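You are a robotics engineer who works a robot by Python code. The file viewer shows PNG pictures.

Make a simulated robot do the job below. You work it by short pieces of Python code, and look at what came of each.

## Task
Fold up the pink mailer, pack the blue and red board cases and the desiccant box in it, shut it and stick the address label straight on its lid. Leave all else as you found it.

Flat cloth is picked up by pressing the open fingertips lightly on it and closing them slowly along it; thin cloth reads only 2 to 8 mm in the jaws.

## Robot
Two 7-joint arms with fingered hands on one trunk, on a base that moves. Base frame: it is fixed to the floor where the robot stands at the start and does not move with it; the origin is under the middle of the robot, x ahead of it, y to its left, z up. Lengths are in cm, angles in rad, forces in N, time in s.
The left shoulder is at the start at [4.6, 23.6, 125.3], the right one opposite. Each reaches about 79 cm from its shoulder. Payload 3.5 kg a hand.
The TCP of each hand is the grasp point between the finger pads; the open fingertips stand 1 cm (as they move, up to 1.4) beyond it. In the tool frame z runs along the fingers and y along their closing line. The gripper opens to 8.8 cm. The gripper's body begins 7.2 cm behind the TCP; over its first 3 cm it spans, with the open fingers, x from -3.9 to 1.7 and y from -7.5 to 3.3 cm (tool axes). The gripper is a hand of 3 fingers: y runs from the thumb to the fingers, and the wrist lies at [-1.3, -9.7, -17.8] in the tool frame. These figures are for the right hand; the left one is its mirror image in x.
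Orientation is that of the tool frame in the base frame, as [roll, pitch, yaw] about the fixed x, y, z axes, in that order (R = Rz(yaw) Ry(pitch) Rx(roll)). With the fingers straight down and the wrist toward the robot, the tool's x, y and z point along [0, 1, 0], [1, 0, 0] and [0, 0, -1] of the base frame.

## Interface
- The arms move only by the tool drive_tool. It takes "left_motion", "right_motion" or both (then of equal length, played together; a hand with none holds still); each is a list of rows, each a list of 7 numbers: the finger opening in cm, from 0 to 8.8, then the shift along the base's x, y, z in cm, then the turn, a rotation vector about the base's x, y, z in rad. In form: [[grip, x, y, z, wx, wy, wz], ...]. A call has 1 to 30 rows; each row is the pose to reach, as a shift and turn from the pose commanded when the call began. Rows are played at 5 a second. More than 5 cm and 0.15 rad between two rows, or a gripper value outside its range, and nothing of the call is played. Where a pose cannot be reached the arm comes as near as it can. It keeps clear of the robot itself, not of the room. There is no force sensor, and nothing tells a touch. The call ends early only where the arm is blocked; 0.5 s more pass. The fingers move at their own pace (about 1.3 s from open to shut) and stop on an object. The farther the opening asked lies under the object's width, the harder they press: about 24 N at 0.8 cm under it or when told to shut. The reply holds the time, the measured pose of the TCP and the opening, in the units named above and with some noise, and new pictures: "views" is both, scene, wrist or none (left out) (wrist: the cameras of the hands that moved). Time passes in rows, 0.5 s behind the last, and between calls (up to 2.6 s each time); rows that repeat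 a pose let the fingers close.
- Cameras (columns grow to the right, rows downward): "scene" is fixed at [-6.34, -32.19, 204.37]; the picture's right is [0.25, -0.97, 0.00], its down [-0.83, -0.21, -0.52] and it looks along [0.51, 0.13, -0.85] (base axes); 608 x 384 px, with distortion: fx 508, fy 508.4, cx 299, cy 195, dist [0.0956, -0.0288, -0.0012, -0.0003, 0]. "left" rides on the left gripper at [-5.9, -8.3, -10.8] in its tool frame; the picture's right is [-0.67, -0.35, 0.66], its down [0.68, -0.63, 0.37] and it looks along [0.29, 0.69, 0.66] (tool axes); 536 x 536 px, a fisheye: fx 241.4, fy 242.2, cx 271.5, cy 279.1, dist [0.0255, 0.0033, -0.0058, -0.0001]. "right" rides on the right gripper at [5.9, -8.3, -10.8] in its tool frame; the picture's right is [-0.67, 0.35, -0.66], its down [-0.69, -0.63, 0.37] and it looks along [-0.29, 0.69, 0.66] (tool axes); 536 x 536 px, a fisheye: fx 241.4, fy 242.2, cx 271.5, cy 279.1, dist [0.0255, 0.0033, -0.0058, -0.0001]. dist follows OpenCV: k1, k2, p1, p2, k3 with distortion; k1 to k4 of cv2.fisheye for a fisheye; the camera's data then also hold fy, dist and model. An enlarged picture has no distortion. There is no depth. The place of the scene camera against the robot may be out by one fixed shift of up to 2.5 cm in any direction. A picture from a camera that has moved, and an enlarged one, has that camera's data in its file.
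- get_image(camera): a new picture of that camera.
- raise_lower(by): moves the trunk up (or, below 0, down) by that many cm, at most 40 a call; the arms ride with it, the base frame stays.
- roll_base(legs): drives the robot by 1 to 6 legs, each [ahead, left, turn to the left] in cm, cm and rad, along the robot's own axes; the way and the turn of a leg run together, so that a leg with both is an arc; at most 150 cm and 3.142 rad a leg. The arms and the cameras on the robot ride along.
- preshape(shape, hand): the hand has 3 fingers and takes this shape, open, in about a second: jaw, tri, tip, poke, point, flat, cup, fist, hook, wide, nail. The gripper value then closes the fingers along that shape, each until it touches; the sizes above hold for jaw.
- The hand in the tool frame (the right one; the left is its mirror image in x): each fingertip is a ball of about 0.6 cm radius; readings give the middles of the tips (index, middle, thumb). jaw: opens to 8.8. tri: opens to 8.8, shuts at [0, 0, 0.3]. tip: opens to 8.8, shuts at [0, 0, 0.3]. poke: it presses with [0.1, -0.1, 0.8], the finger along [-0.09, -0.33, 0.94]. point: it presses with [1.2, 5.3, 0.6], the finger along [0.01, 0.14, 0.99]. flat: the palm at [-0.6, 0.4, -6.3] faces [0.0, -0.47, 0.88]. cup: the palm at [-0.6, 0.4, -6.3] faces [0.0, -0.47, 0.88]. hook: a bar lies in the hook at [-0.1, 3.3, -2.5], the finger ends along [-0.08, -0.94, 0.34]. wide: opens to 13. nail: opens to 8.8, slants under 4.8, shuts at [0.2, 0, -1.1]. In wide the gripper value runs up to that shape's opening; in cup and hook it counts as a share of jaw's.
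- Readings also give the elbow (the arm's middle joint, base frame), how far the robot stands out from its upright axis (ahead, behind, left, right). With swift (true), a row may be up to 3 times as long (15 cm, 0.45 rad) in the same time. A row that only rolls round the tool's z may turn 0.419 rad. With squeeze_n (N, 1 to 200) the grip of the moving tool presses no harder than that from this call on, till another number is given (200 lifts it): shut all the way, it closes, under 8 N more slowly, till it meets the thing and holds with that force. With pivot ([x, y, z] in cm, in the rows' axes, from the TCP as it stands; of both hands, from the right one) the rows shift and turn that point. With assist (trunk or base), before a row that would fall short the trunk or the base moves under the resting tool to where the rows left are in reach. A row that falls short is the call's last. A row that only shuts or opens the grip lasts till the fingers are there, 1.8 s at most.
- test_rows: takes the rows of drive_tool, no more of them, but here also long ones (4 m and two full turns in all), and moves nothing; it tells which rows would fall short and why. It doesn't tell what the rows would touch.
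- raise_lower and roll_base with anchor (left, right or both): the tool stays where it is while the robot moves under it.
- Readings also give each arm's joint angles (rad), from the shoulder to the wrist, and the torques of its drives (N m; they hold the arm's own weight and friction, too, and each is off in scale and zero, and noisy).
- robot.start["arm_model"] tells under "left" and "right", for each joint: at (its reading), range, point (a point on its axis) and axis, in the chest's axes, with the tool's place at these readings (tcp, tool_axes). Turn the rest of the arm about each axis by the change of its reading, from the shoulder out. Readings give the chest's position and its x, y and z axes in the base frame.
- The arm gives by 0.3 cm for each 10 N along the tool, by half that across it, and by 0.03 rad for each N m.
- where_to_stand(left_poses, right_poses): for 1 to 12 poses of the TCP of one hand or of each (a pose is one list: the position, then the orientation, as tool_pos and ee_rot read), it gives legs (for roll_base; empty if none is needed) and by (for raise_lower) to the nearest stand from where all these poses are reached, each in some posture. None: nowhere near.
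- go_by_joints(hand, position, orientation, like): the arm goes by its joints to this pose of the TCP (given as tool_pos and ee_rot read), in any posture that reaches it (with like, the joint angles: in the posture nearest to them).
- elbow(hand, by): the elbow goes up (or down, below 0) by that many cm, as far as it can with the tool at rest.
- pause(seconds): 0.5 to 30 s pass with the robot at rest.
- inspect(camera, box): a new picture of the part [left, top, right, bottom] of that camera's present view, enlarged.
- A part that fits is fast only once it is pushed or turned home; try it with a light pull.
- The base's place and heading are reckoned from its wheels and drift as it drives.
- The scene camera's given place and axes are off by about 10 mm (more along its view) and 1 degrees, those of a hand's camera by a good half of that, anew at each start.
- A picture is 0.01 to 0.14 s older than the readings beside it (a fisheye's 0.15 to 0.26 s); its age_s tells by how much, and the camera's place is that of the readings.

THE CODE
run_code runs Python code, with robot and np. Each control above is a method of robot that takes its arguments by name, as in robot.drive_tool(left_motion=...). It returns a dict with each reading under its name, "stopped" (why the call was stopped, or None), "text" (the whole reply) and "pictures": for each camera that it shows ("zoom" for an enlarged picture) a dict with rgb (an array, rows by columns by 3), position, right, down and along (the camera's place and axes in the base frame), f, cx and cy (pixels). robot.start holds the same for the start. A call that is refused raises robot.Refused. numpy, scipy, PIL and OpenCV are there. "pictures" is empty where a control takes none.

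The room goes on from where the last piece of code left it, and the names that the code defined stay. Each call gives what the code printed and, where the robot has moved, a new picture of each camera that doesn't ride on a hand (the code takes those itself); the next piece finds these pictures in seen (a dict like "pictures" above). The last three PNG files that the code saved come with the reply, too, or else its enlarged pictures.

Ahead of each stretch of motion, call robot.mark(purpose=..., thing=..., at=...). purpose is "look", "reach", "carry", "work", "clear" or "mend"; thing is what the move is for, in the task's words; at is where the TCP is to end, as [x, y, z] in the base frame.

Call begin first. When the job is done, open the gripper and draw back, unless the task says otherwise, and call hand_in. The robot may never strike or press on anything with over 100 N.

Request:
begin()

```text
The code runs in /workdir/runs/start0.
time_s: 0.0
left_tool_pos: [56.07, -2.24, 102.24]
left_ee_rot: [-3.14, -0.001, 1.57]
left_opening: 8.74
left_shape: jaw
left_fingertips: [[-0.45, 4.89, 0.18], [0.97, 5.01, 0.35], [-0.01, -5.01, 0.05]]
left_joint angles: [1.377, 0.4, -1.154, 1.415, 1.257, -1.703, 1.796]
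left_joint torques: [15.83, 3.32, 4.91, 1.33, -0.38, 0.0, 0.02]
left_elbow: [34.21, 25.17, 119.48]
right_tool_pos: [32.34, -35.38, 104.1]
right_ee_rot: [-3.137, -0.003, 1.573]
right_opening: 8.75
right_shape: jaw
right_fingertips: [[0.51, 4.85, 0.26], [-0.9, 5.03, 0.26], [0.04, -4.97, 0.12]]
right_joint angles: [-0.051, 2.377, -0.401, 2.515, 0.632, -0.475, 1.951]
right_joint torques: [3.42, 10.14, 2.97, -0.64, -0.09, -0.11, -0.09]
right_elbow: [7.11, -45.93, 144.76]
trunk travel left (down, up): [-31.5, 14.0]
robot x, y, heading: [-0.17, 0.07, -0.006]
stands out: [62.4, 23.0, 31.8, 53.6]
chest position: [-1.09, -0.25, 123.86]
chest axes: [[0.9985, 0.0001, -0.0556], [0.0, 1.0, 0.0013], [0.0556, -0.0013, 0.9985]]
at 0 s; pictures: scene
```

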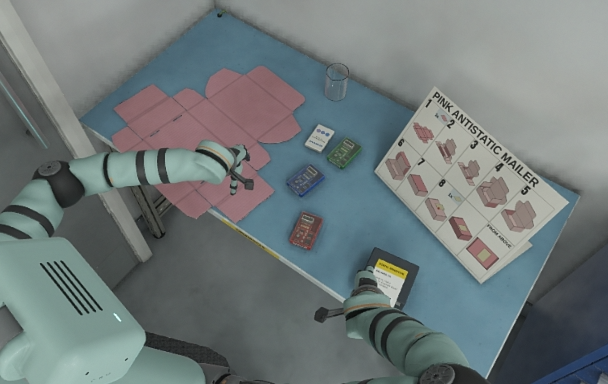

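```python
from PIL import Image
import json
print(robot.start.keys())
print(robot.start['arm_model'])
r=robot.inspect(camera='scene',box=[365,75,585,295])
Image.fromarray(r['pictures']['zoom']['rgb']).save('card.png')
print({k:v for k,v in r['pictures']['zoom'].items() if k!='rgb'}, r['pictures']['zoom']['rgb'].shape)
r=robot.inspect(camera='scene',box=[95,50,315,240])
Image.fromarray(r['pictures']['zoom']['rgb']).save('blank.png')
r=robot.inspect(camera='scene',box=[270,110,430,320])
Image.fromarray(r['pictures']['zoom']['rgb']).save('items.png')
```

```text
dict_keys(['stopped', 'text', 'time_s', 'left_tool_pos', 'left_ee_rot', 'left_opening', 'left_shape', 'left_fingertips', 'left_joint angles', 'left_joint torques', 'left_elbow', 'right_tool_pos', 'right_ee_rot', 'right_opening', 'right_shape', 'right_fingertips', 'right_joint angles', 'right_joint torques', 'right_elbow', 'trunk travel left (down, up)', 'robot x, y, heading', 'stands out', 'chest position', 'chest axes', 'pictures', 'arm_model'])
{'left': {'at': [1.37776, 0.40038, -1.15401, 1.41494, 1.25664, -1.70274, 1.79559], 'range': [[-1.15192, 2.96706], [-0.40143, 2.56563], [-2.56563, 2.56563], [0.03491, 2.51327], [-2.86234, 2.86234], [-2.86234, 2.86234], [-3.00197, 3.00197]], 'point': [[3.73, 17.46, 0.09], [5.68, 23.73, 1.62], [14.5, 25.1, 0.26], [35.58, 25.47, -2.64], [41.19, 17.69, -2.47], [47.35, -0.7, -1.09], [50.9, -0.7, -5.29]], 'axis': [[0.0006, -0.9557, -0.2943], [0.1897, -0.2888, 0.9384], [-0.9768, -0.1519, 0.1507], [-0.1334, -0.1185, -0.984], [-0.3169, 0.9458, -0.0709], [-0.9675, 0.1923, -0.164], [-0.6462, 0.0009, 0.7632]], 'slides': [False, False, False, False, False, False, False], 'tcp': [58.03, -1.99, -18.29], 'tool_axes': [[-0.0005, 1.0, -0.0015], [0.9984, 0.0006, 0.0567], [0.0567, -0.0015, -0.9984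]]}, 'right': {'at': [-0.05027, 2.37661, -0.40177, 2.51519, 0.63233, -0.47525, 1.95093], 'range': [[-1.15192, 2.96706], [-0.40143, 2.56563], [-2.56563, 2.56563], [0.03491, 2.51327], [-2.86234, 2.86234], [-2.86234, 2.86234], [-3.00197, 3.00197]], 'point': [[3.72, -17.14, 0.13], [3.62, -23.88, 0.14], [3.83, -30.13, 6.66], [6.92, -45.56, 20.98], [13.74, -43.89, 14.44], [23.67, -36.37, -0.48], [27.2, -36.36, -4.69]], 'axis': [[-0.0007, -0.955, 0.2968], [-0.9988, 0.015, 0.0459], [0.0228, -0.6917, 0.7218], [0.4298, 0.6586, 0.6176], [0.5107, 0.3867, -0.7678], [0.9368, 0.3231, 0.1345], [0.6434, 0.0013, -0.7655]], 'slides': [False, False, False, False, False, False, False], 'tcp': [34.28, -35.08, -17.73], 'tool_axes': [[-0.002, 1.0, 0.0], [0.9986, 0.002, 0.0531], [0.0531, 0.0001, -0.9986]]}}
{'position': array([ -6.34, -32.19, 204.37]), 'right': array([ 0.2457, -0.9694,  0.    ]), 'down': array([-0.8268, -0.2095, -0.5221]), 'along': array([ 0.5061,  0.1283, -0.8529]), 'f': 892.8, 'cx': 72.8, 'cy': 209.0, 'age_s': 0.035} (384, 608, 3)
at 0 s; pictures: card.png, blank.png, items.png
```

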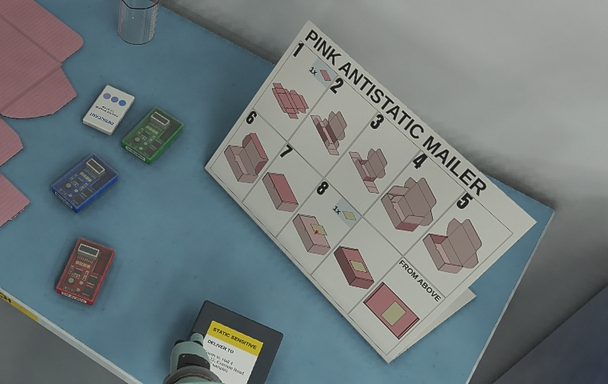

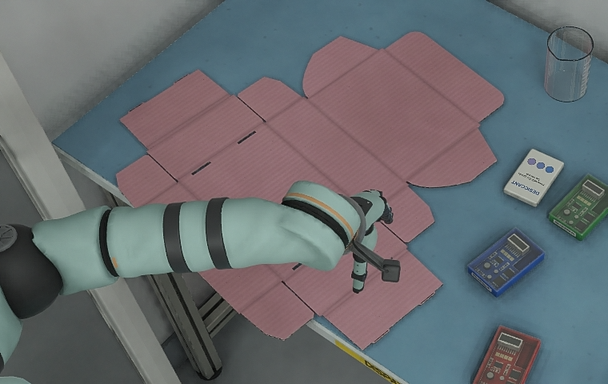

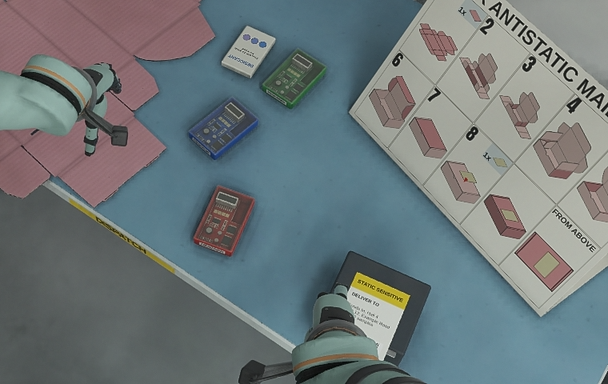

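```python
import cv2
def zoom(box,name=None,cam='scene',up=1):
    r=robot.inspect(camera=cam,box=list(box))
    p=r['pictures']['zoom']
    im=p['rgb']
    if name:
        I=Image.fromarray(im)
        if up!=1: I=I.resize((int(I.width*up),int(I.height*up)),Image.LANCZOS)
        I.save(name)
    return p
p=zoom([395,100,485,180],'c1.png',up=2)
p=zoom([450,150,550,240],'c2.png',up=2)
p=zoom([375,135,505,275],'c3.png',up=2)
```

```text
at 0 s; pictures: c1.png, c2.png, c3.png
```

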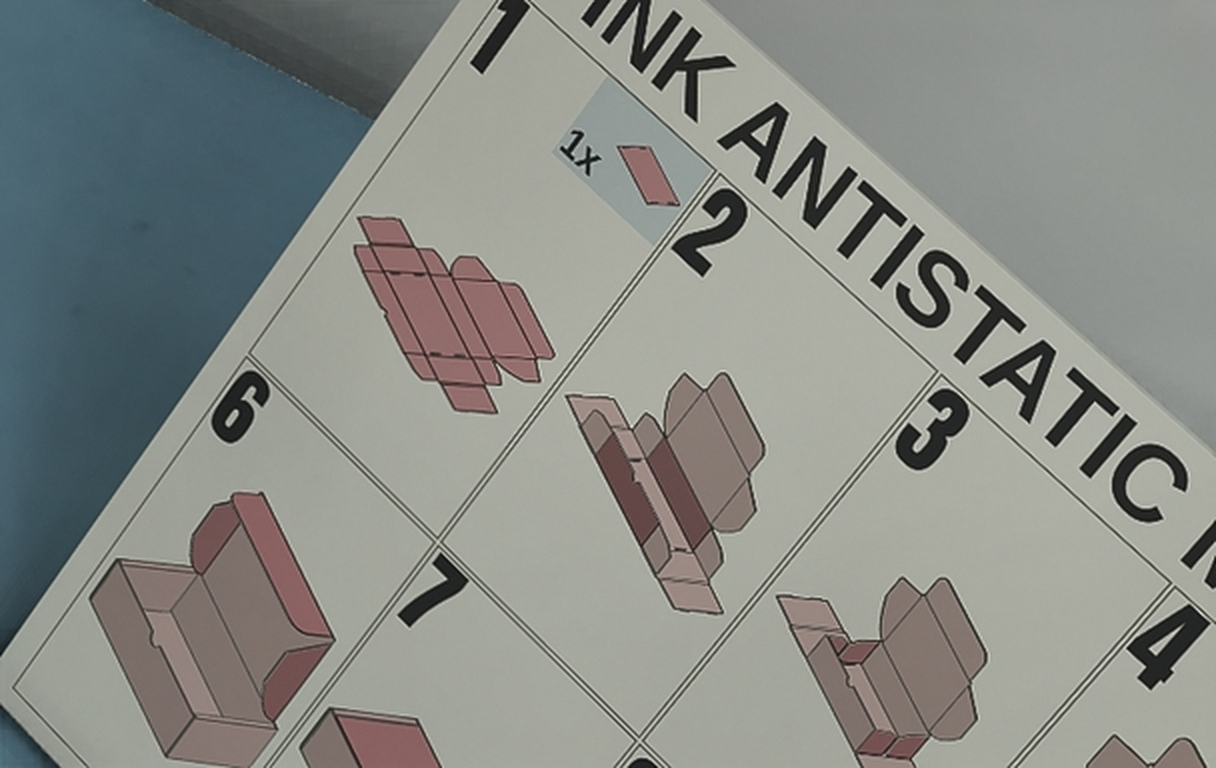

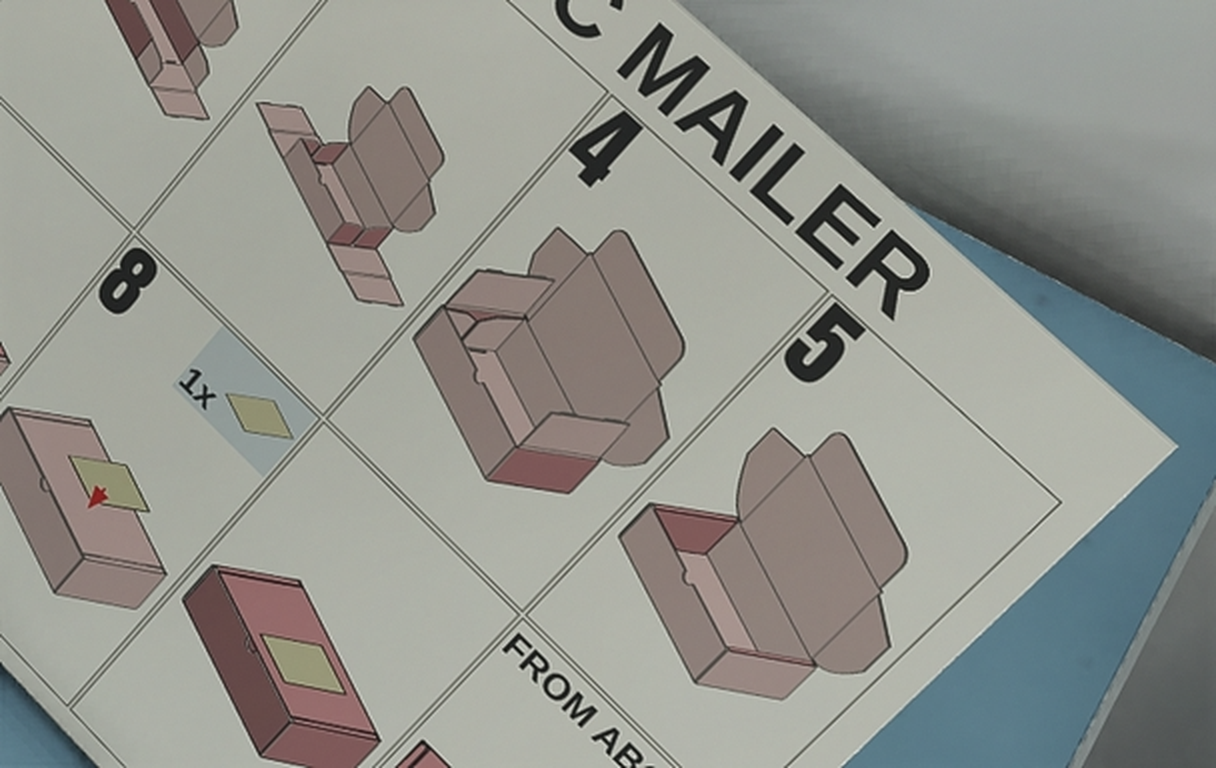

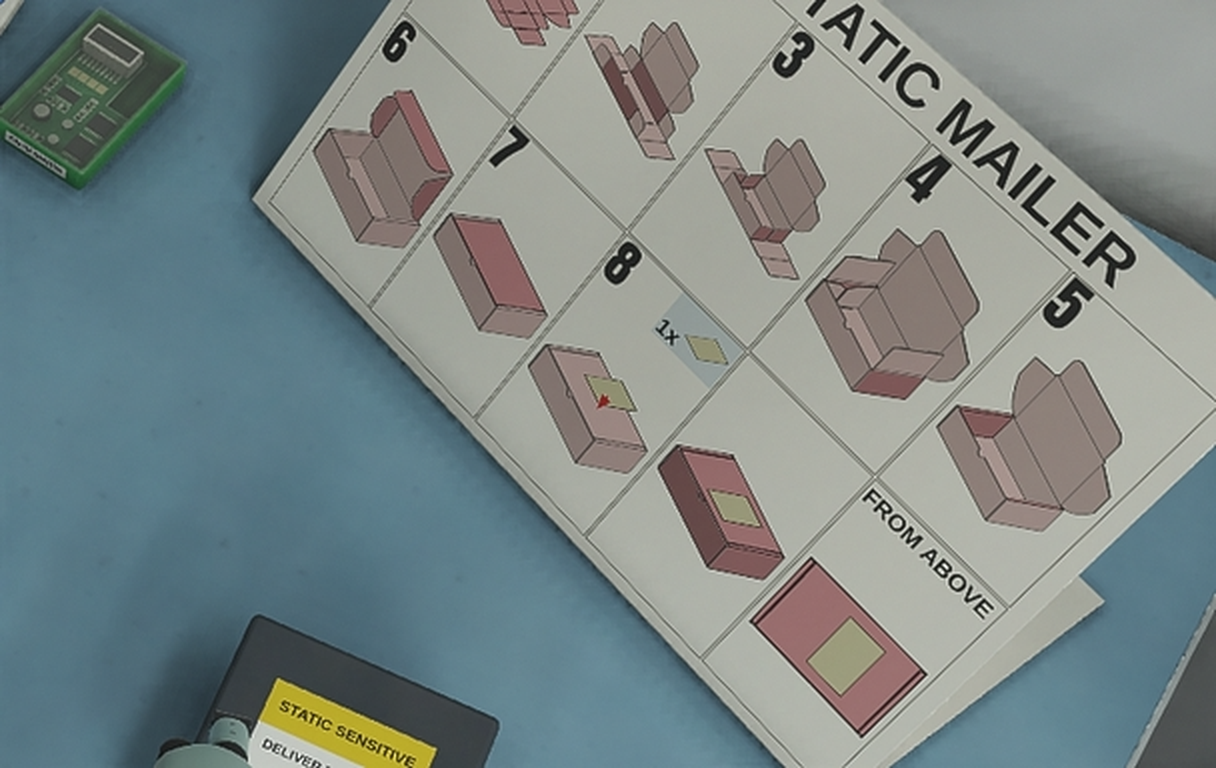

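```python
def grab(cam,name=None,up=1):
    r=robot.get_image(camera=cam)
    p=r['pictures'][cam]
    if name:
        I=Image.fromarray(p['rgb'])
        if up!=1: I=I.resize((int(I.width*up),int(I.height*up)),Image.LANCZOS)
        I.save(name)
    return p
L0=grab('left','l.png',2); R0=grab('right','r.png',2); S0=grab('scene','s.png',2)
for p in (L0,R0,S0): print({k:v for k,v in p.items() if k!='rgb'})
```

```text
{'position': array([ 47.52,  -8.08, 113.02]), 'right': array([-0.3493, -0.6696, -0.6554]), 'down': array([-0.6298,  0.6858, -0.3649]), 'along': array([ 0.6938,  0.2854, -0.6612]), 'f': 241.4, 'cx': 271.5, 'cy': 279.1, 'fy': 242.2, 'dist': array([ 0.0255,  0.0033, -0.0058, -0.0001]), 'model': 'fisheye', 'age_s': 0.204}
{'position': array([ 24.08, -29.52, 114.91]), 'right': array([ 0.3534, -0.6708,  0.652 ]), 'down': array([-0.6301, -0.6858, -0.3641]), 'along': array([ 0.6914, -0.2822, -0.6651]), 'f': 241.4, 'cx': 271.5, 'cy': 279.1, 'fy': 242.2, 'dist': array([ 0.0255,  0.0033, -0.0058, -0.0001]), 'model': 'fisheye', 'age_s': 0.225}
{'position': array([ -6.34, -32.19, 204.37]), 'right': array([ 0.2457, -0.9694,  0.    ]), 'down': array([-0.8268, -0.2095, -0.5221]), 'along': array([ 0.5061,  0.1283, -0.8529]), 'f': 508.0, 'cx': 299.0, 'cy': 195.0, 'fy': 508.4, 'dist': array([ 0.0956, -0.0288, -0.0012, -0.0003,  0.    ]), 'model': 'radial', 'age_s': 0.035}
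at 0 s; pictures: l.png, r.png, s.png
```

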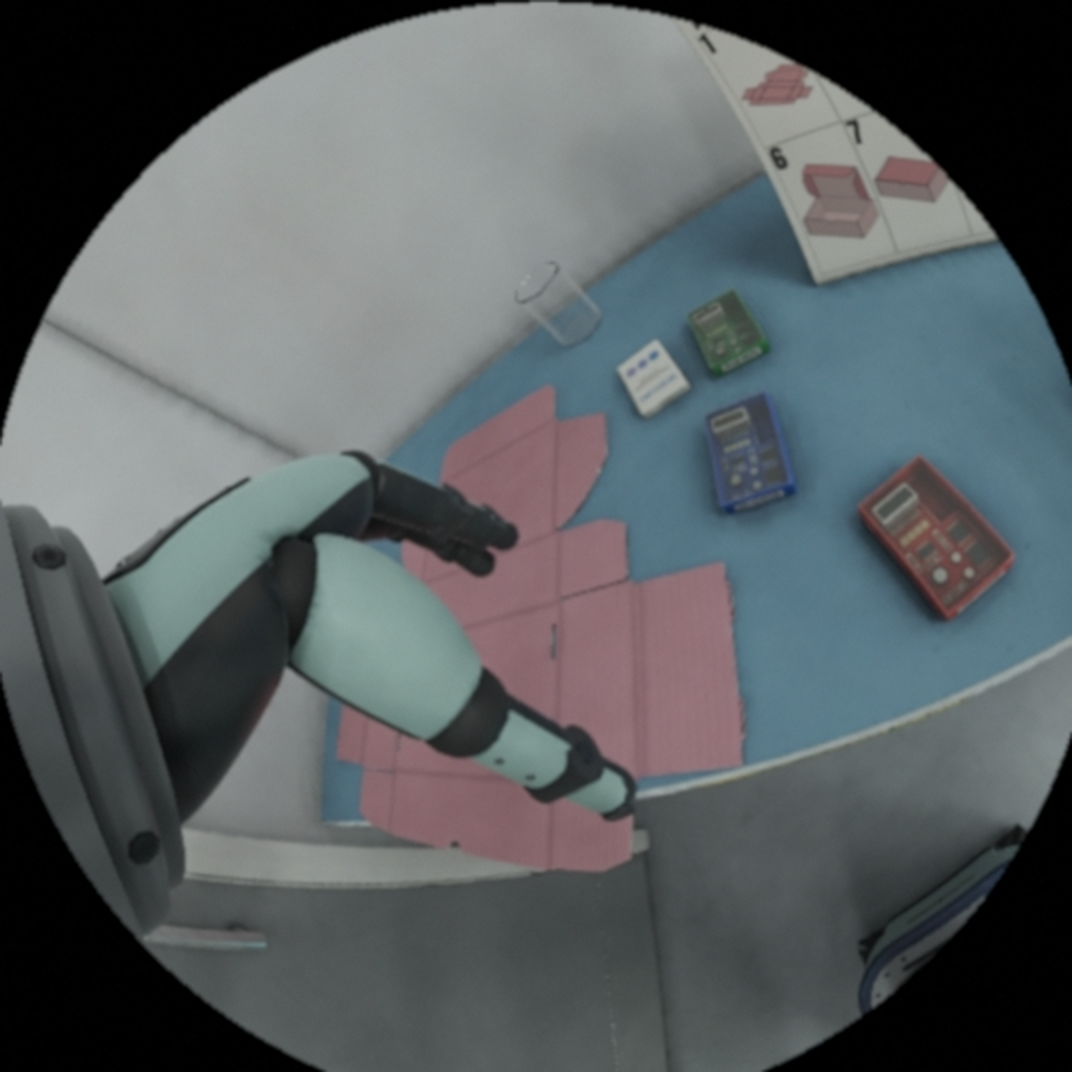

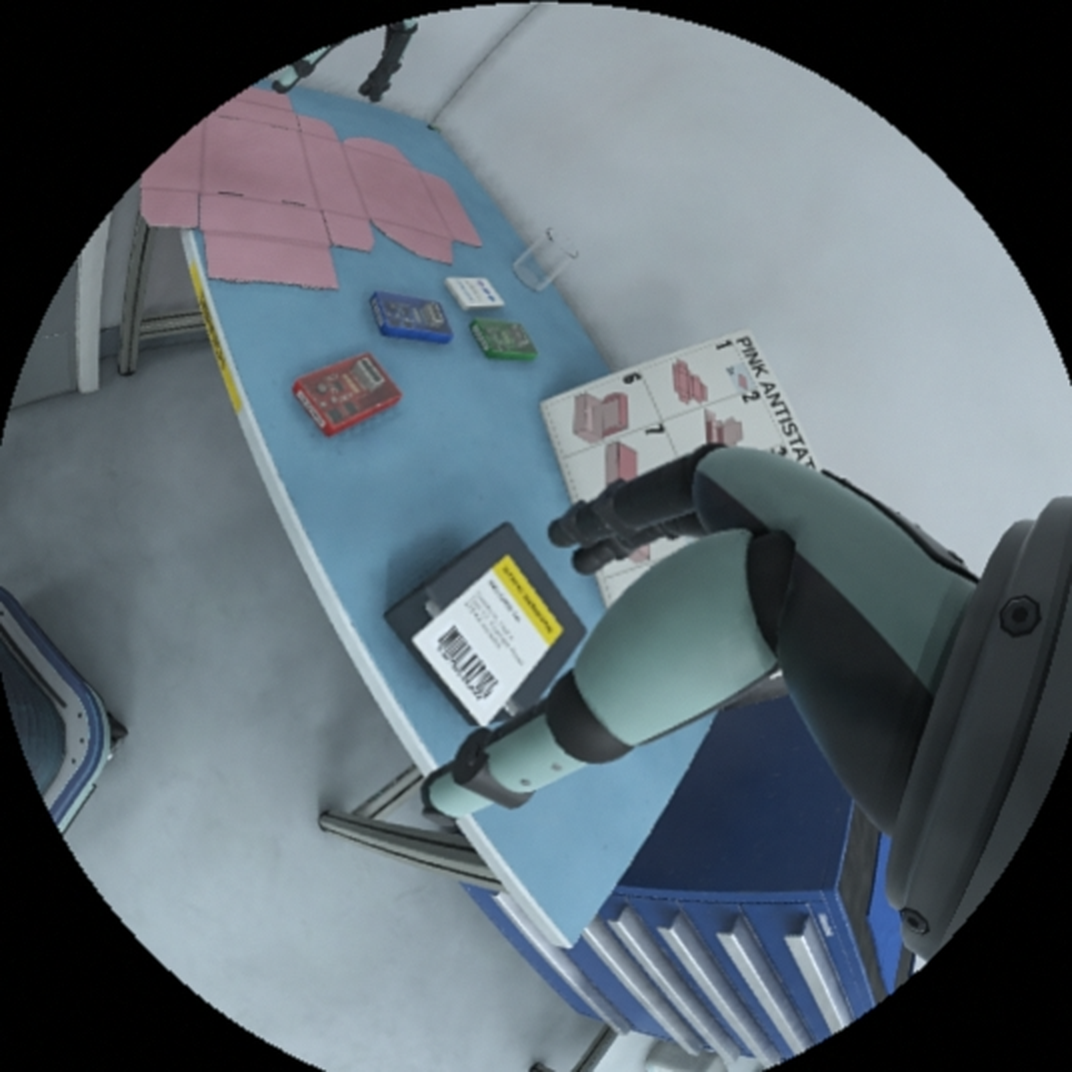

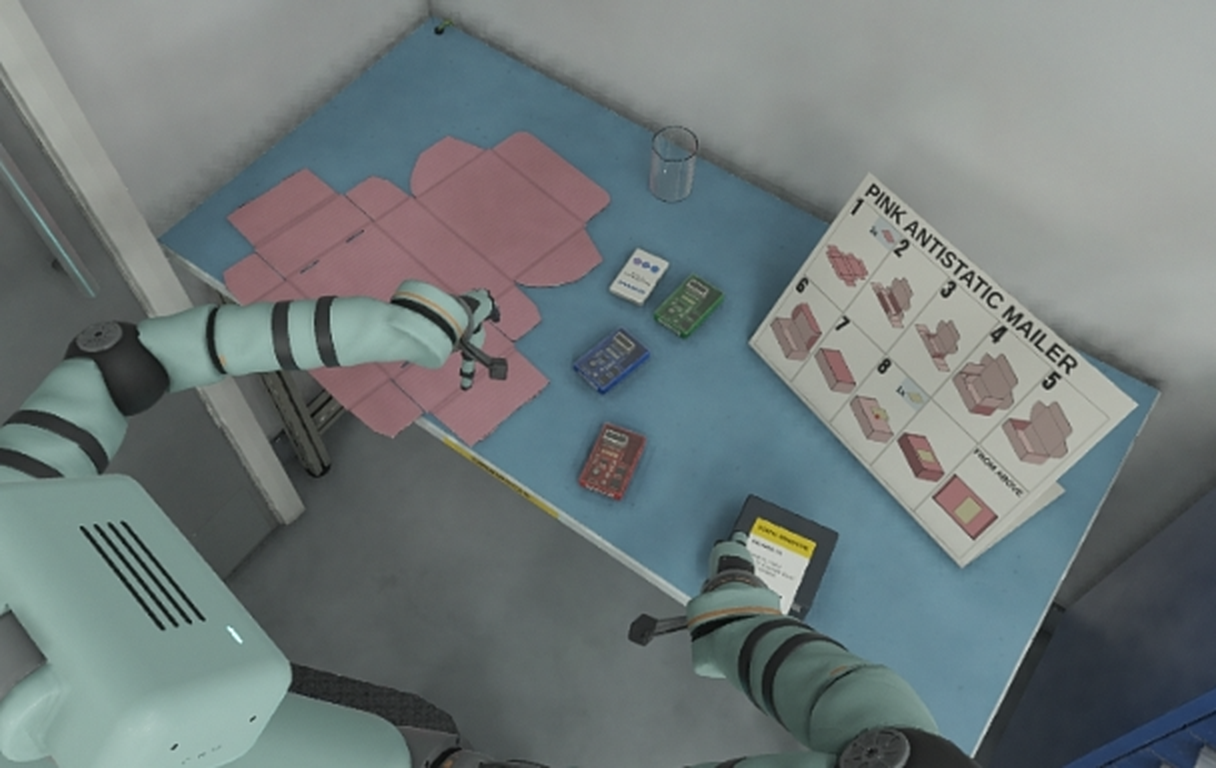

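```python
from scipy.spatial.transform import Rotation as Rot
from scipy.optimize import least_squares
np.set_printoptions(precision=2,suppress=True,linewidth=160)
def camR(p): return np.array([p['right'],p['down'],p['along']],float)
def proj(p,X):
    X=np.asarray(X,float); sh=X.shape[:-1]
    c=(X.reshape(-1,3)-np.asarray(p['position']))@camR(p).T
    fx=p['f']; fy=p.get('fy',fx); m=p.get('model')
    if m=='fisheye':
        r=np.hypot(c[:,0],c[:,1])+1e-12; th=np.arctan2(r,c[:,2]); k=p['dist']
        td=th*(1+k[0]*th**2+k[1]*th**4+k[2]*th**6+k[3]*th**8)
        x=c[:,0]/r*td; y=c[:,1]/r*td
        bad=th>1.5; x[bad]=1e3
    else:
        x=c[:,0]/c[:,2]; y=c[:,1]/c[:,2]
        if m=='radial':
            k1,k2,p1,p2,k3=p['dist']; r2=x*x+y*y; s=1+k1*r2+k2*r2**2+k3*r2**3
            x,y=x*s+2*p1*x*y+p2*(r2+2*x*x), y*s+p1*(r2+2*y*y)+2*p2*x*y
            x[r2>1.5]=1e3
        x[c[:,2]<=0]=1e3
    return np.stack([fx*x+p['cx'],fy*y+p['cy']],-1).reshape(sh+(2,))
def ray(p,uv):
    fx=p['f']; fy=p.get('fy',fx); m=p.get('model')
    x=(uv[0]-p['cx'])/fx; y=(uv[1]-p['cy'])/fy
    if m=='fisheye':
        td=np.hypot(x,y)+1e-12; th=td; k=p['dist']
        for i in range(30): th=td/(1+k[0]*th**2+k[1]*th**4+k[2]*th**6+k[3]*th**8)
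        d=np.array([x/td*np.sin(th),y/td*np.sin(th),np.cos(th)])
    elif m=='radial':
        K=np.array([[fx,0,p['cx']],[0,fy,p['cy']],[0,0,1.]])
        q=cv2.undistortPoints(np.array([[uv]],float),K,np.array(p['dist']))[0,0]
        d=np.array([q[0],q[1],1])
    else: d=np.array([x,y,1])
    d=np.linalg.solve(camR(p),d); return d/np.linalg.norm(d)
def onz(p,uv,z):
    d=ray(p,uv); o=np.asarray(p['position']); return o+d*(z-o[2])/d[2]
def tri(obs):
    A=np.zeros((3,3));b=np.zeros(3)
    for p,uv in obs:
        d=ray(p,uv);M=np.eye(3)-np.outer(d,d);A+=M;b+=M@np.asarray(p['position'])
    X=np.linalg.solve(A,b)
    return X,[float(np.linalg.norm(np.cross(X-p['position'],ray(p,uv)))) for p,uv in obs]
h=lambda u,v:((u+.5)/2-.5,(v+.5)/2-.5)
pts={'in_near':[(471,445),(742,765),(210,278)],'in_far':[(549,383),(724,563),(337,288)],'lidR':[(602,261),(603,414),(451,262)],'card':[(750,343),(817,282),(541,403)],'hingeR':[(515,283),(559,529),(370,219)]}
for k,(a,b,c) in pts.items():
    print(k,tri([(S0,h(*a)),(L0,h(*b)),(R0,h(*c))]),tri([(L0,h(*b)),(R0,h(*c))]))
```

```text
in_near (array([54.05,  1.04, 80.54]), [0.31878166939152186, 0.44419961891505216, 0.2851875975967678]) (array([53.87,  0.79, 80.7 ]), [0.3243555461610515, 0.3243555461610553])
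in_far (array([66.28, -6.65, 81.07]), [0.16710243869305635, 0.5037261518378645, 0.40368933515643685]) (array([66.23, -6.75, 81.11]), [0.4479833914086374, 0.4479833914086537])
lidR (array([89.4 , -8.41, 81.22]), [0.08877391842648638, 0.42261129165139255, 0.5077263231080871]) (array([89.02, -8.44, 81.42]), [0.45977593421196516, 0.45977593421196594])
card (array([ 80.12, -32.97,  81.12]), [0.14521107475277212, 0.34936136928045175, 0.41759915572561135]) (array([ 79.93, -32.82,  81.28]), [0.3717733366038181, 0.37177333660378825])
hingeR (array([82.21,  3.14, 80.97]), [0.21508741272599488, 0.5509803193756652, 0.4363149272228427]) (array([81.45,  2.72, 81.49]), [0.4607160627856326, 0.4607160627856532])
at 0 s; pictures: none, as the robot has not moved
```

```python
ZT=81.0
for uv in [(163,245),(690,605),(432,14),(1160,387)]: print(onz(S0,h(*uv),ZT))
def ortho(p,org,ang,xr,yr,z,s=15,name=None,grid=5):
    # local frame: a = ahead (ang), b = left. picture: up=a, left=b
    ea=np.array([np.cos(ang),np.sin(ang),0]);eb=np.array([-np.sin(ang),np.cos(ang),0])
    A=np.arange(xr[1],xr[0],-1/s);B=np.arange(yr[1],yr[0],-1/s)
    X=np.array([org[0],org[1],z])+A[:,None,None]*ea+B[None,:,None]*eb
    ps=p if isinstance(p,list) else [p]
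    out=np.zeros(X.shape,np.uint8)
    for q in ps:
        uv=proj(q,X).astype(np.float32)
        im=cv2.remap(q['rgb'],uv[...,0],uv[...,1],cv2.INTER_CUBIC)
        ok=(uv[...,0]>1)&(uv[...,1]>1)&(uv[...,0]<q['rgb'].shape[1]-2)&(uv[...,1]<q['rgb'].shape[0]-2)
        out[ok]=im[ok]
    if grid:
        o=out.copy()
        for a in range(int(np.ceil(xr[0]/grid))*grid,int(xr[1])+1,grid):
            v=int(round((xr[1]-a)*s));cv2.line(o,(0,v),(o.shape[1],v),(255,255,0),1)
        for b in range(int(np.ceil(yr[0]/grid))*grid,int(yr[1])+1,grid):
            u=int(round((yr[1]-b)*s));cv2.line(o,(u,0),(u,o.shape[0]),(255,255,0),1)
        out=cv2.addWeighted(o,.3,out,.7,0)
        for a in range(int(np.ceil(xr[0]/grid))*grid,int(xr[1])+1,grid):
            v=int(round((xr[1]-a)*s));cv2.putText(out,str(a),(2,v-2),0,.45,(255,255,0),1)
        for b in range(int(np.ceil(yr[0]/grid))*grid,int(yr[1])+1,grid):
            u=int(round((yr[1]-b)*s));cv2.putText(out,str(b),(u+2,12),0,.45,(255,255,0),1)
    if name: Image.fromarray(out).save(name)
    return out
ortho(S0,(0,0),0,(10,125),(-85,60),ZT,8,'o.png',10);
```

```text
[75.74 57.32 81.  ]
[ 39.08 -32.53  81.  ]
[136.61  35.03  81.  ]
[ 86.55 -89.26  81.  ]
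at 0 s; pictures: o.png
```

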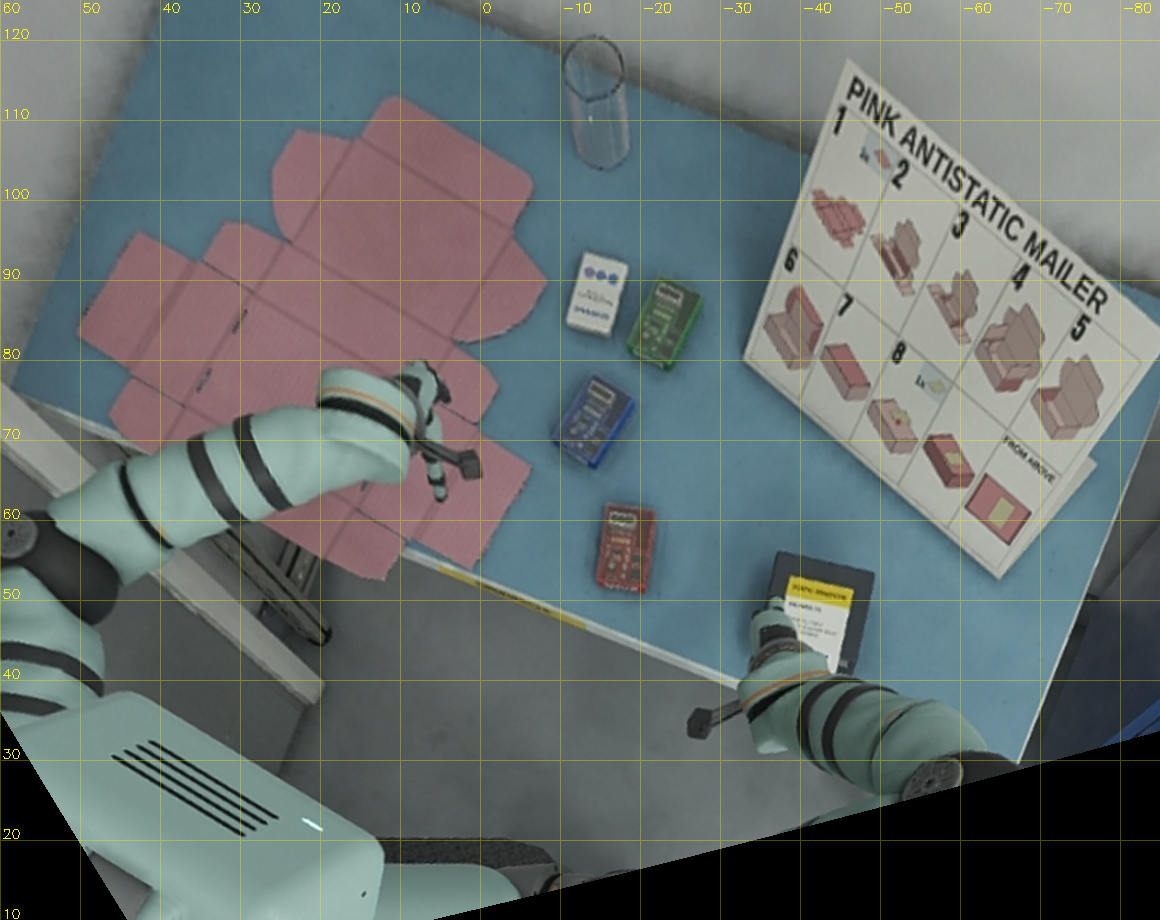

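```python
def mosaic(x0,y0,x1,y1,w=120):
    hh=w*384/608; out=[]
    nx=int(np.ceil((x1-x0-w)/(w*.85)))+1; ny=int(np.ceil((y1-y0-hh)/(hh*.85)))+1
    for x in np.linspace(x0,x1-w,max(nx,1)):
        for y in np.linspace(y0,y1-hh,max(ny,1)):
            out.append(zoom([float(x),float(y),float(x+w),float(y+hh)]))
    return out
M0=mosaic(90,45,380,265)
ortho(M0,(70,22),-0.54,(-17,45),(-32,32),ZT+.2,18,'o.png',5);
```

```text
at 0 s; pictures: o.png
```

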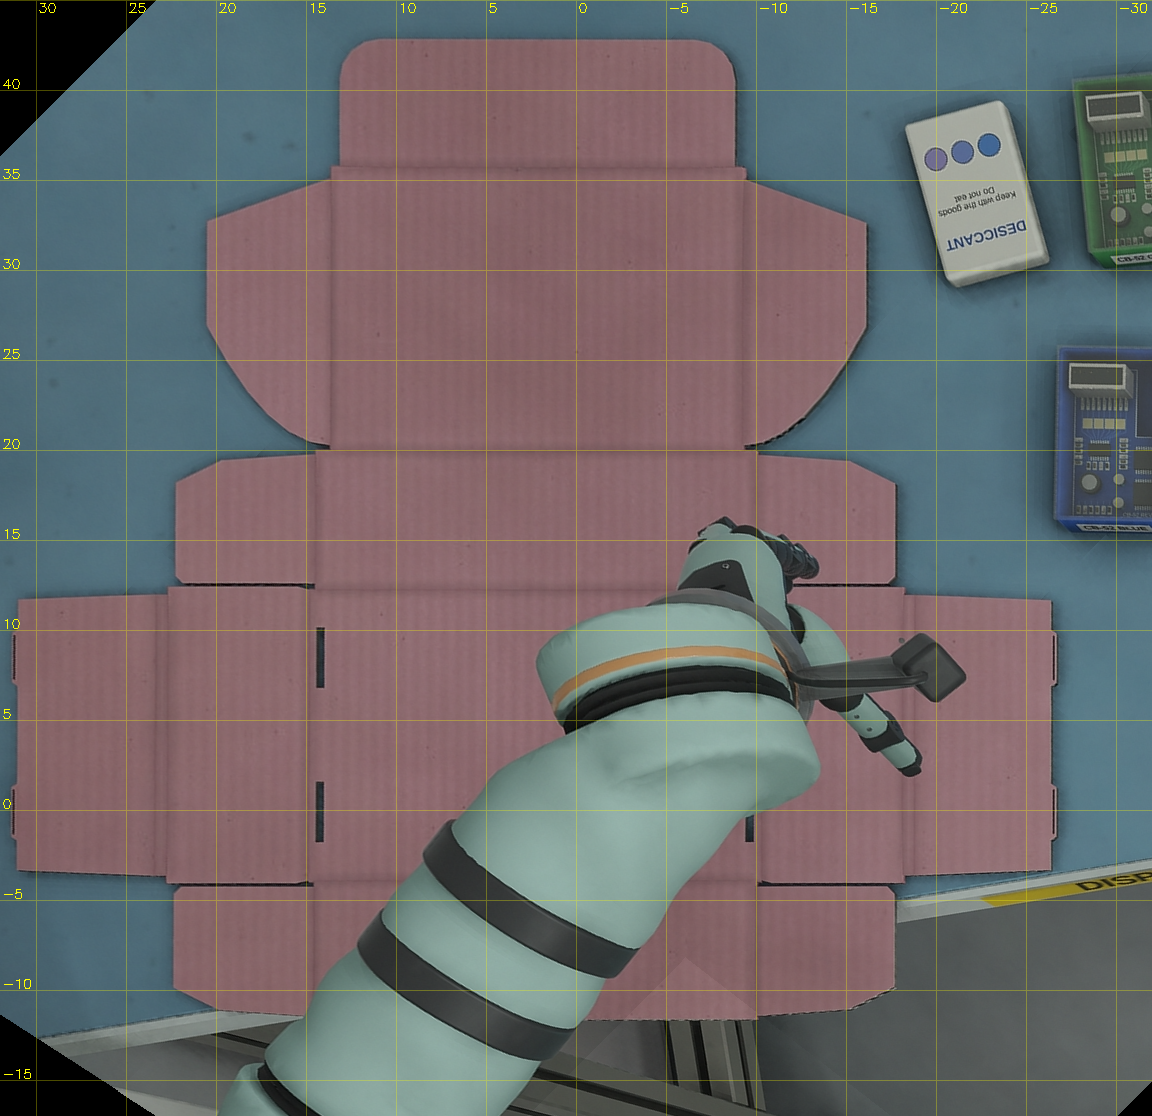

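```python
TC=np.array([75.74,57.32,0]);TA=-0.387
tn=np.array([np.cos(TA),np.sin(TA),0]);tl=np.array([-np.sin(TA),np.cos(TA),0])
def totab(X): X=np.asarray(X,float)-TC; return np.array([X@tn,X@tl,X[2]])
for nm,uv in dict(frame1=(287,524),frame2=(304,510),frame3=(272,517),doorb=(232,578),foot=(318,474)).items():
    print(nm,totab(onz(S0,h(*uv),0)))
print('robot',totab([0,0,0]),'blank',totab([74.72,21.8,81]),'elbow',totab(robot.start['left_elbow']))
zoom([0,0,240,300],'a.png',up=2)
zoom([215,140,295,225],'b.png',up=2)
zoom([105,75,205,150],'c.png',up=2);
```

```text
frame1 [-8.76 -5.5   0.  ]
frame2 [-4.27 -6.06  0.  ]
frame3 [-9.48 -1.72  0.  ]
doorb [-24.05  -5.22   0.  ]
foot [ 3.8  -2.26  0.  ]
robot [-48.51 -81.67   0.  ] blank [ 12.46 -33.28  81.  ] elbow [-26.32 -45.45 119.48]
at 0 s; pictures: a.png, b.png, c.png
```

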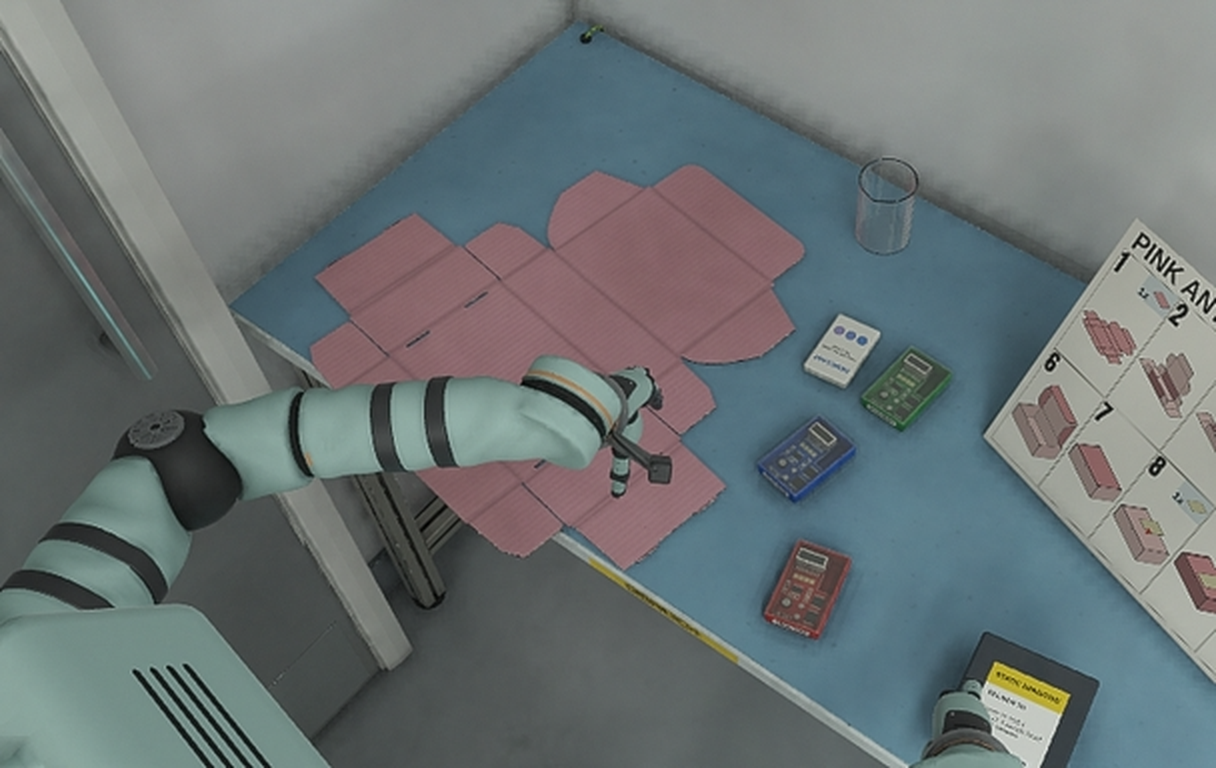

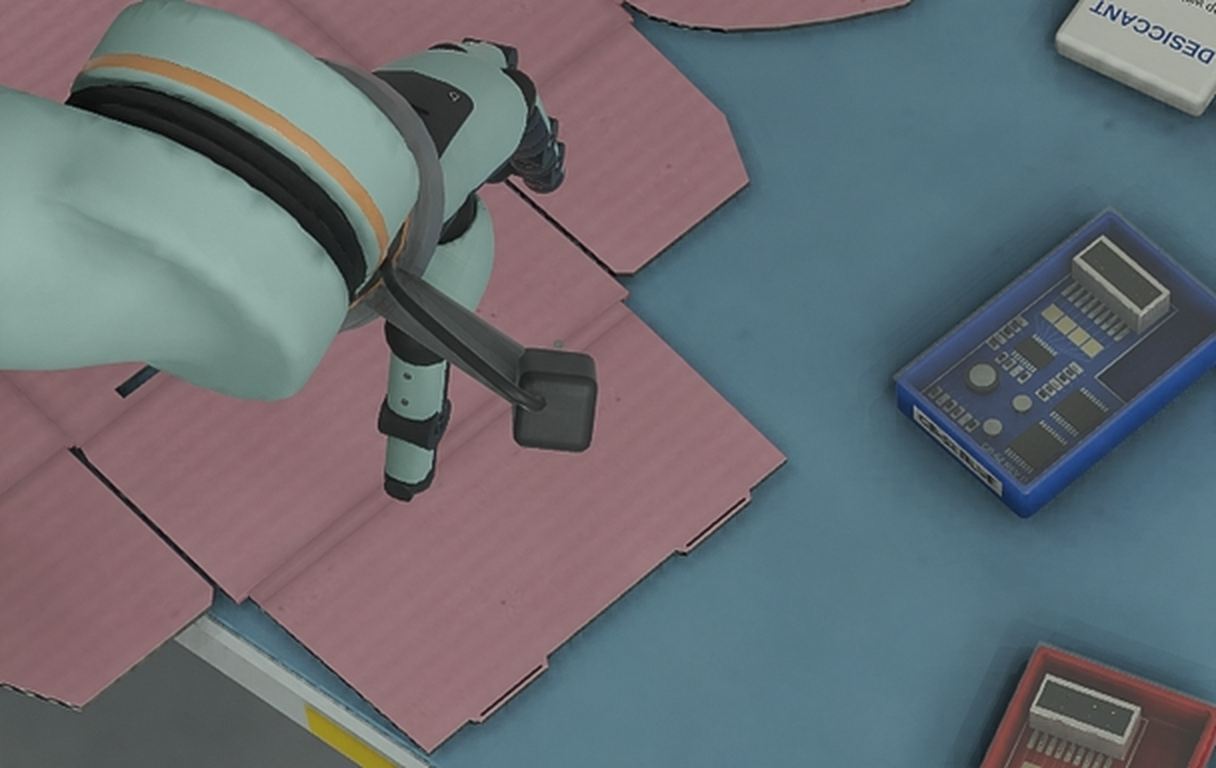

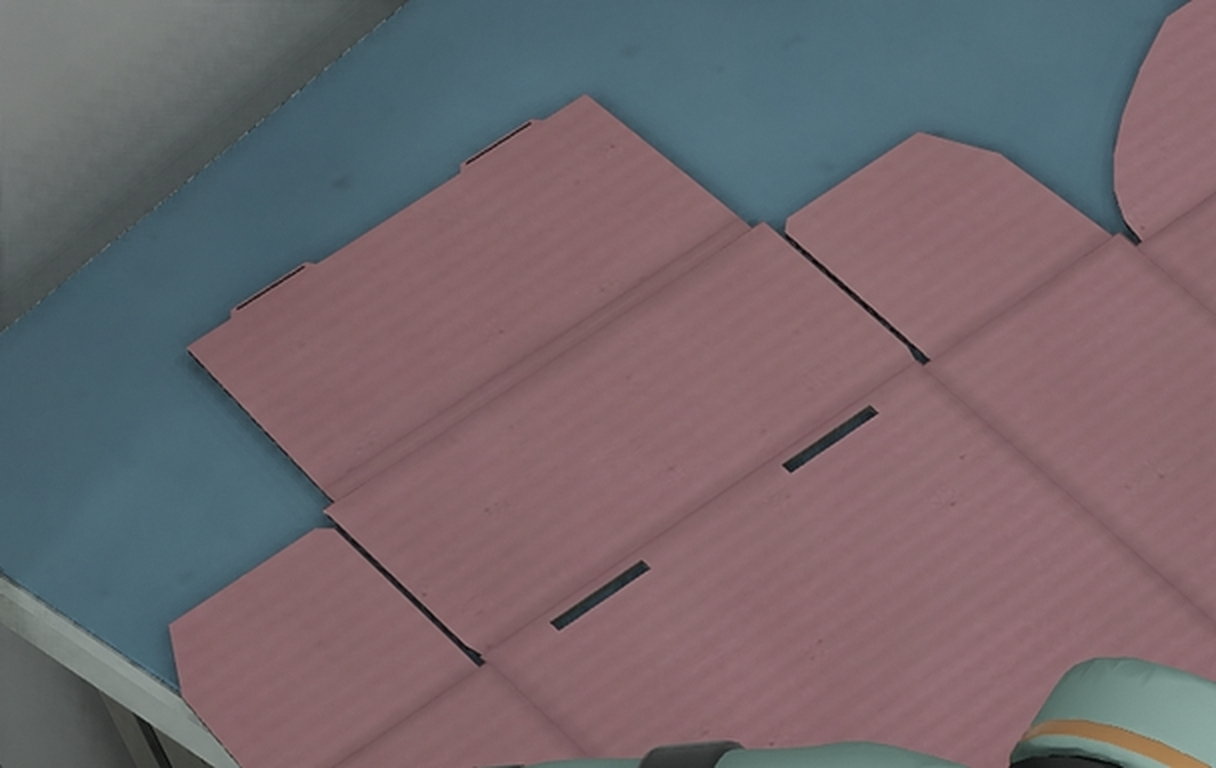

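```python
AM=robot.start['arm_model']
def rv(v): return Rot.from_rotvec(v).as_matrix()
def fk_chest(hand,q):
    m=AM[hand];R=np.eye(3);t=np.zeros(3);P=[];Ax=[]
    for i in range(7):
        p=np.array(m['point'][i]);a=np.array(m['axis'][i]);a=a/np.linalg.norm(a)
        P.append(R@p+t);Ax.append(R@a)
        th=q[i]-m['at'][i];K=np.array([[0,-a[2],a[1]],[a[2],0,-a[0]],[-a[1],a[0],0]])
        Ri=np.eye(3)+np.sin(th)*K+(1-np.cos(th))*K@K
        t=R@(p-Ri@p)+t;R=R@Ri
    return R@np.array(m['tcp'])+t,R@np.array(m['tool_axes']).T,np.array(P),np.array(Ax)
def chest_of(r): return np.array(r['chest position']),np.array(r['chest axes']).T
def fk(hand,q,ch):
    p,R,P,A=fk_chest(hand,q);c,C=ch
    return C@p+c,C@R,P@C.T+c,A@C.T
ch=chest_of(robot.start)
for hd in ('left','right'):
    p,R,P,A=fk(hd,robot.start[hd+'_joint angles'],ch);print(p,robot.start[hd+'_tool_pos'],P)
    p,R,P,A=fk_chest(hd,np.zeros(7));print('zero',p,'\n',R,'\n',P,'\n',A)
r=robot.test_rows(left_motion=[[8.8,0,0,-5,0,0,0],[8.8,40,0,-15,0,0,0]]);print(r['text']);print(r.keys())
print([m for m in dir(robot) if not m.startswith('_')])
zoom([0,200,300,384],'a.png',up=2);
```

```text
[ 55.81  -2.22 102.32] [56.07, -2.24, 102.24] [[  2.64  17.21 123.77]
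 [  4.67  23.48 125.19]
 [ 13.4   24.85 123.34]
 [ 34.28  25.22 119.25]
 [ 39.89  17.44 119.1 ]
 [ 46.12  -0.95 120.1 ]
 [ 49.43  -0.94 115.71]]
zero [  0.94  22.82 -78.66] 
 [[ 0.   0.8 -0.6]
 [ 1.  -0.  -0. ]
 [-0.  -0.6 -0.8]] 
 [[  3.73  17.46   0.09]
 [  3.73  24.2    0.08]
 [  3.75  24.19  -8.95]
 [  6.68  24.17 -30.02]
 [  3.82  24.15 -39.18]
 [  3.86  24.12 -58.62]
 [  3.87  24.11 -64.12]] 
 [[ 0.   -0.96 -0.29]
 [ 1.   -0.    0.  ]
 [-0.    0.    1.  ]
 [-0.   -1.    0.  ]
 [-0.    0.    1.  ]
 [-0.   -0.87  0.5 ]
 [-0.    0.    1.  ]]
[ 32.16 -35.3  104.21] [32.34, -35.38, 104.1] [[  2.63 -17.39 123.76]
 [  2.53 -24.13 123.77]
 [  3.11 -30.39 130.26]
 [  7.   -45.83 144.37]
 [ 13.44 -44.15 137.46]
 [ 22.52 -36.61 122.02]
 [ 25.82 -36.6  117.62]]
zero [  0.93 -22.72 -78.6 ] 
 [[ 0.   0.8 -0.6]
 [ 1.  -0.  -0. ]
 [-0.  -0.6 -0.8]] 
 [[  3.72 -17.14   0.13]
 [  3.72 -23.88   0.14]
 [  3.74 -23.89  -8.9 ]
 [  6.67 -23.93 -29.97]
 [  3.81 -23.93 -39.13]
 [  3.85 -23.97 -58.56]
 [  3.86 -23.97 -64.06]] 
 [[-0.   -0.95  0.3 ]
 [-1.    0.   -0.  ]
 [ 0.   -0.   -1.  ]
 [-0.   -1.    0.  ]
 [ 0.   -0.   -1.  ]
 [ 0.   -0.87 -0.5 ]
 [ 0.   -0.   -1.  ]]
left hand would fall short: row 2 (row 2: the arm is stretched; short by 30.3 cm and 0.0 rad; no clear posture reaches the last pose from here; it does with the base 30.0 cm ahead and 0.0 to the left and the trunk moved by -15.0; with assist the robot looks for a place from which the rows are in reach)
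left fingertips at the last pose, as now bent (base frame): [[100.8, -2.6, 87.2], [100.9, -1.2, 87.1], [90.9, -2.1, 87.3]]
dict_keys(['stopped', 'text', 'left hand would fall short', 'left fingertips at the last pose, as now bent (base frame)', 'pictures'])
['Refused', 'start']
at 0 s; pictures: scene, a.png
```

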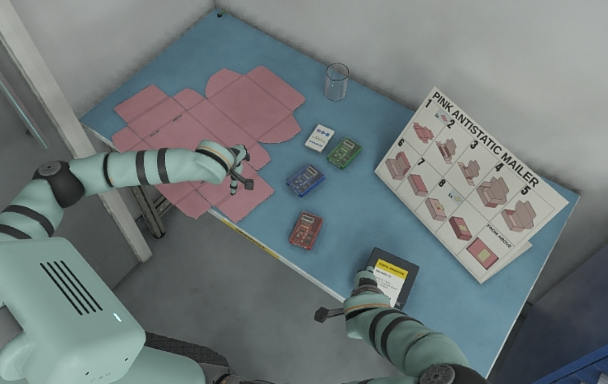

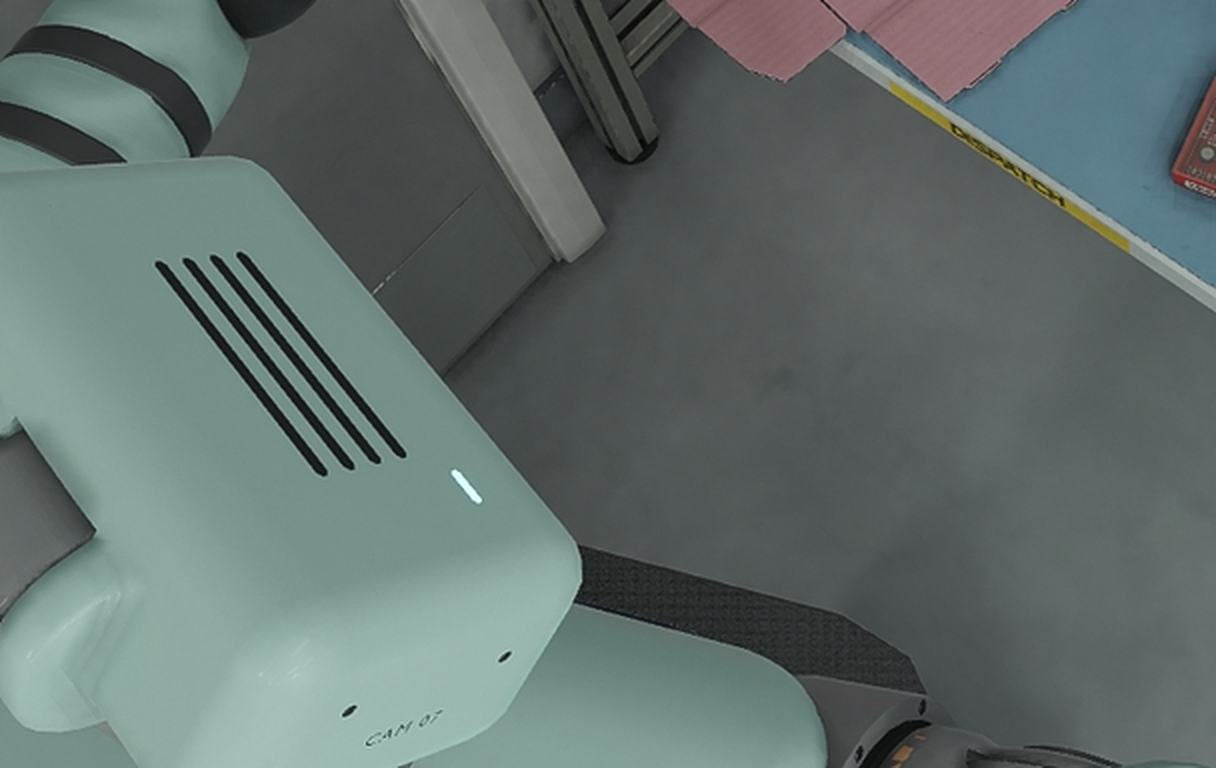

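```python
def Rof(r,hd): return Rot.from_euler('xyz',r[hd+'_ee_rot']).as_matrix()
def handview(p,pos,R,name,x=0,s=40):
    Y=np.arange(-14,10,1/s);Z=np.arange(-16,4,1/s)
    X=np.stack([np.full((len(Z),len(Y)),x),np.tile(Y,(len(Z),1)),np.tile(Z[:,None],(1,len(Y)))],-1)@R.T+pos
    uv=proj(p,X).astype(np.float32);im=cv2.remap(p['rgb'],uv[...,0],uv[...,1],cv2.INTER_CUBIC)
    for y in range(-14,10,2): cv2.line(im,((y+14)*s,0),((y+14)*s,im.shape[0]),(255,255,0),1);cv2.putText(im,str(y),((y+14)*s+2,12),0,.5,(255,0,0),1)
    for z in range(-16,4,2): cv2.line(im,(0,(z+16)*s),(im.shape[1],(z+16)*s),(255,255,0),1);cv2.putText(im,str(z),(2,(z+16)*s-2),0,.5,(255,0,0),1)
    Image.fromarray(im).save(name)
st=robot.start
handview(R0,np.array(st['right_tool_pos']),Rof(st,'right'),'a.png')
p=zoom([110,0,230,80],'b.png',cam='right',up=2)
p=zoom([200,350,320,430],'c.png',cam='right',up=2)
```

```text
at 0 s; pictures: a.png, b.png, c.png
```

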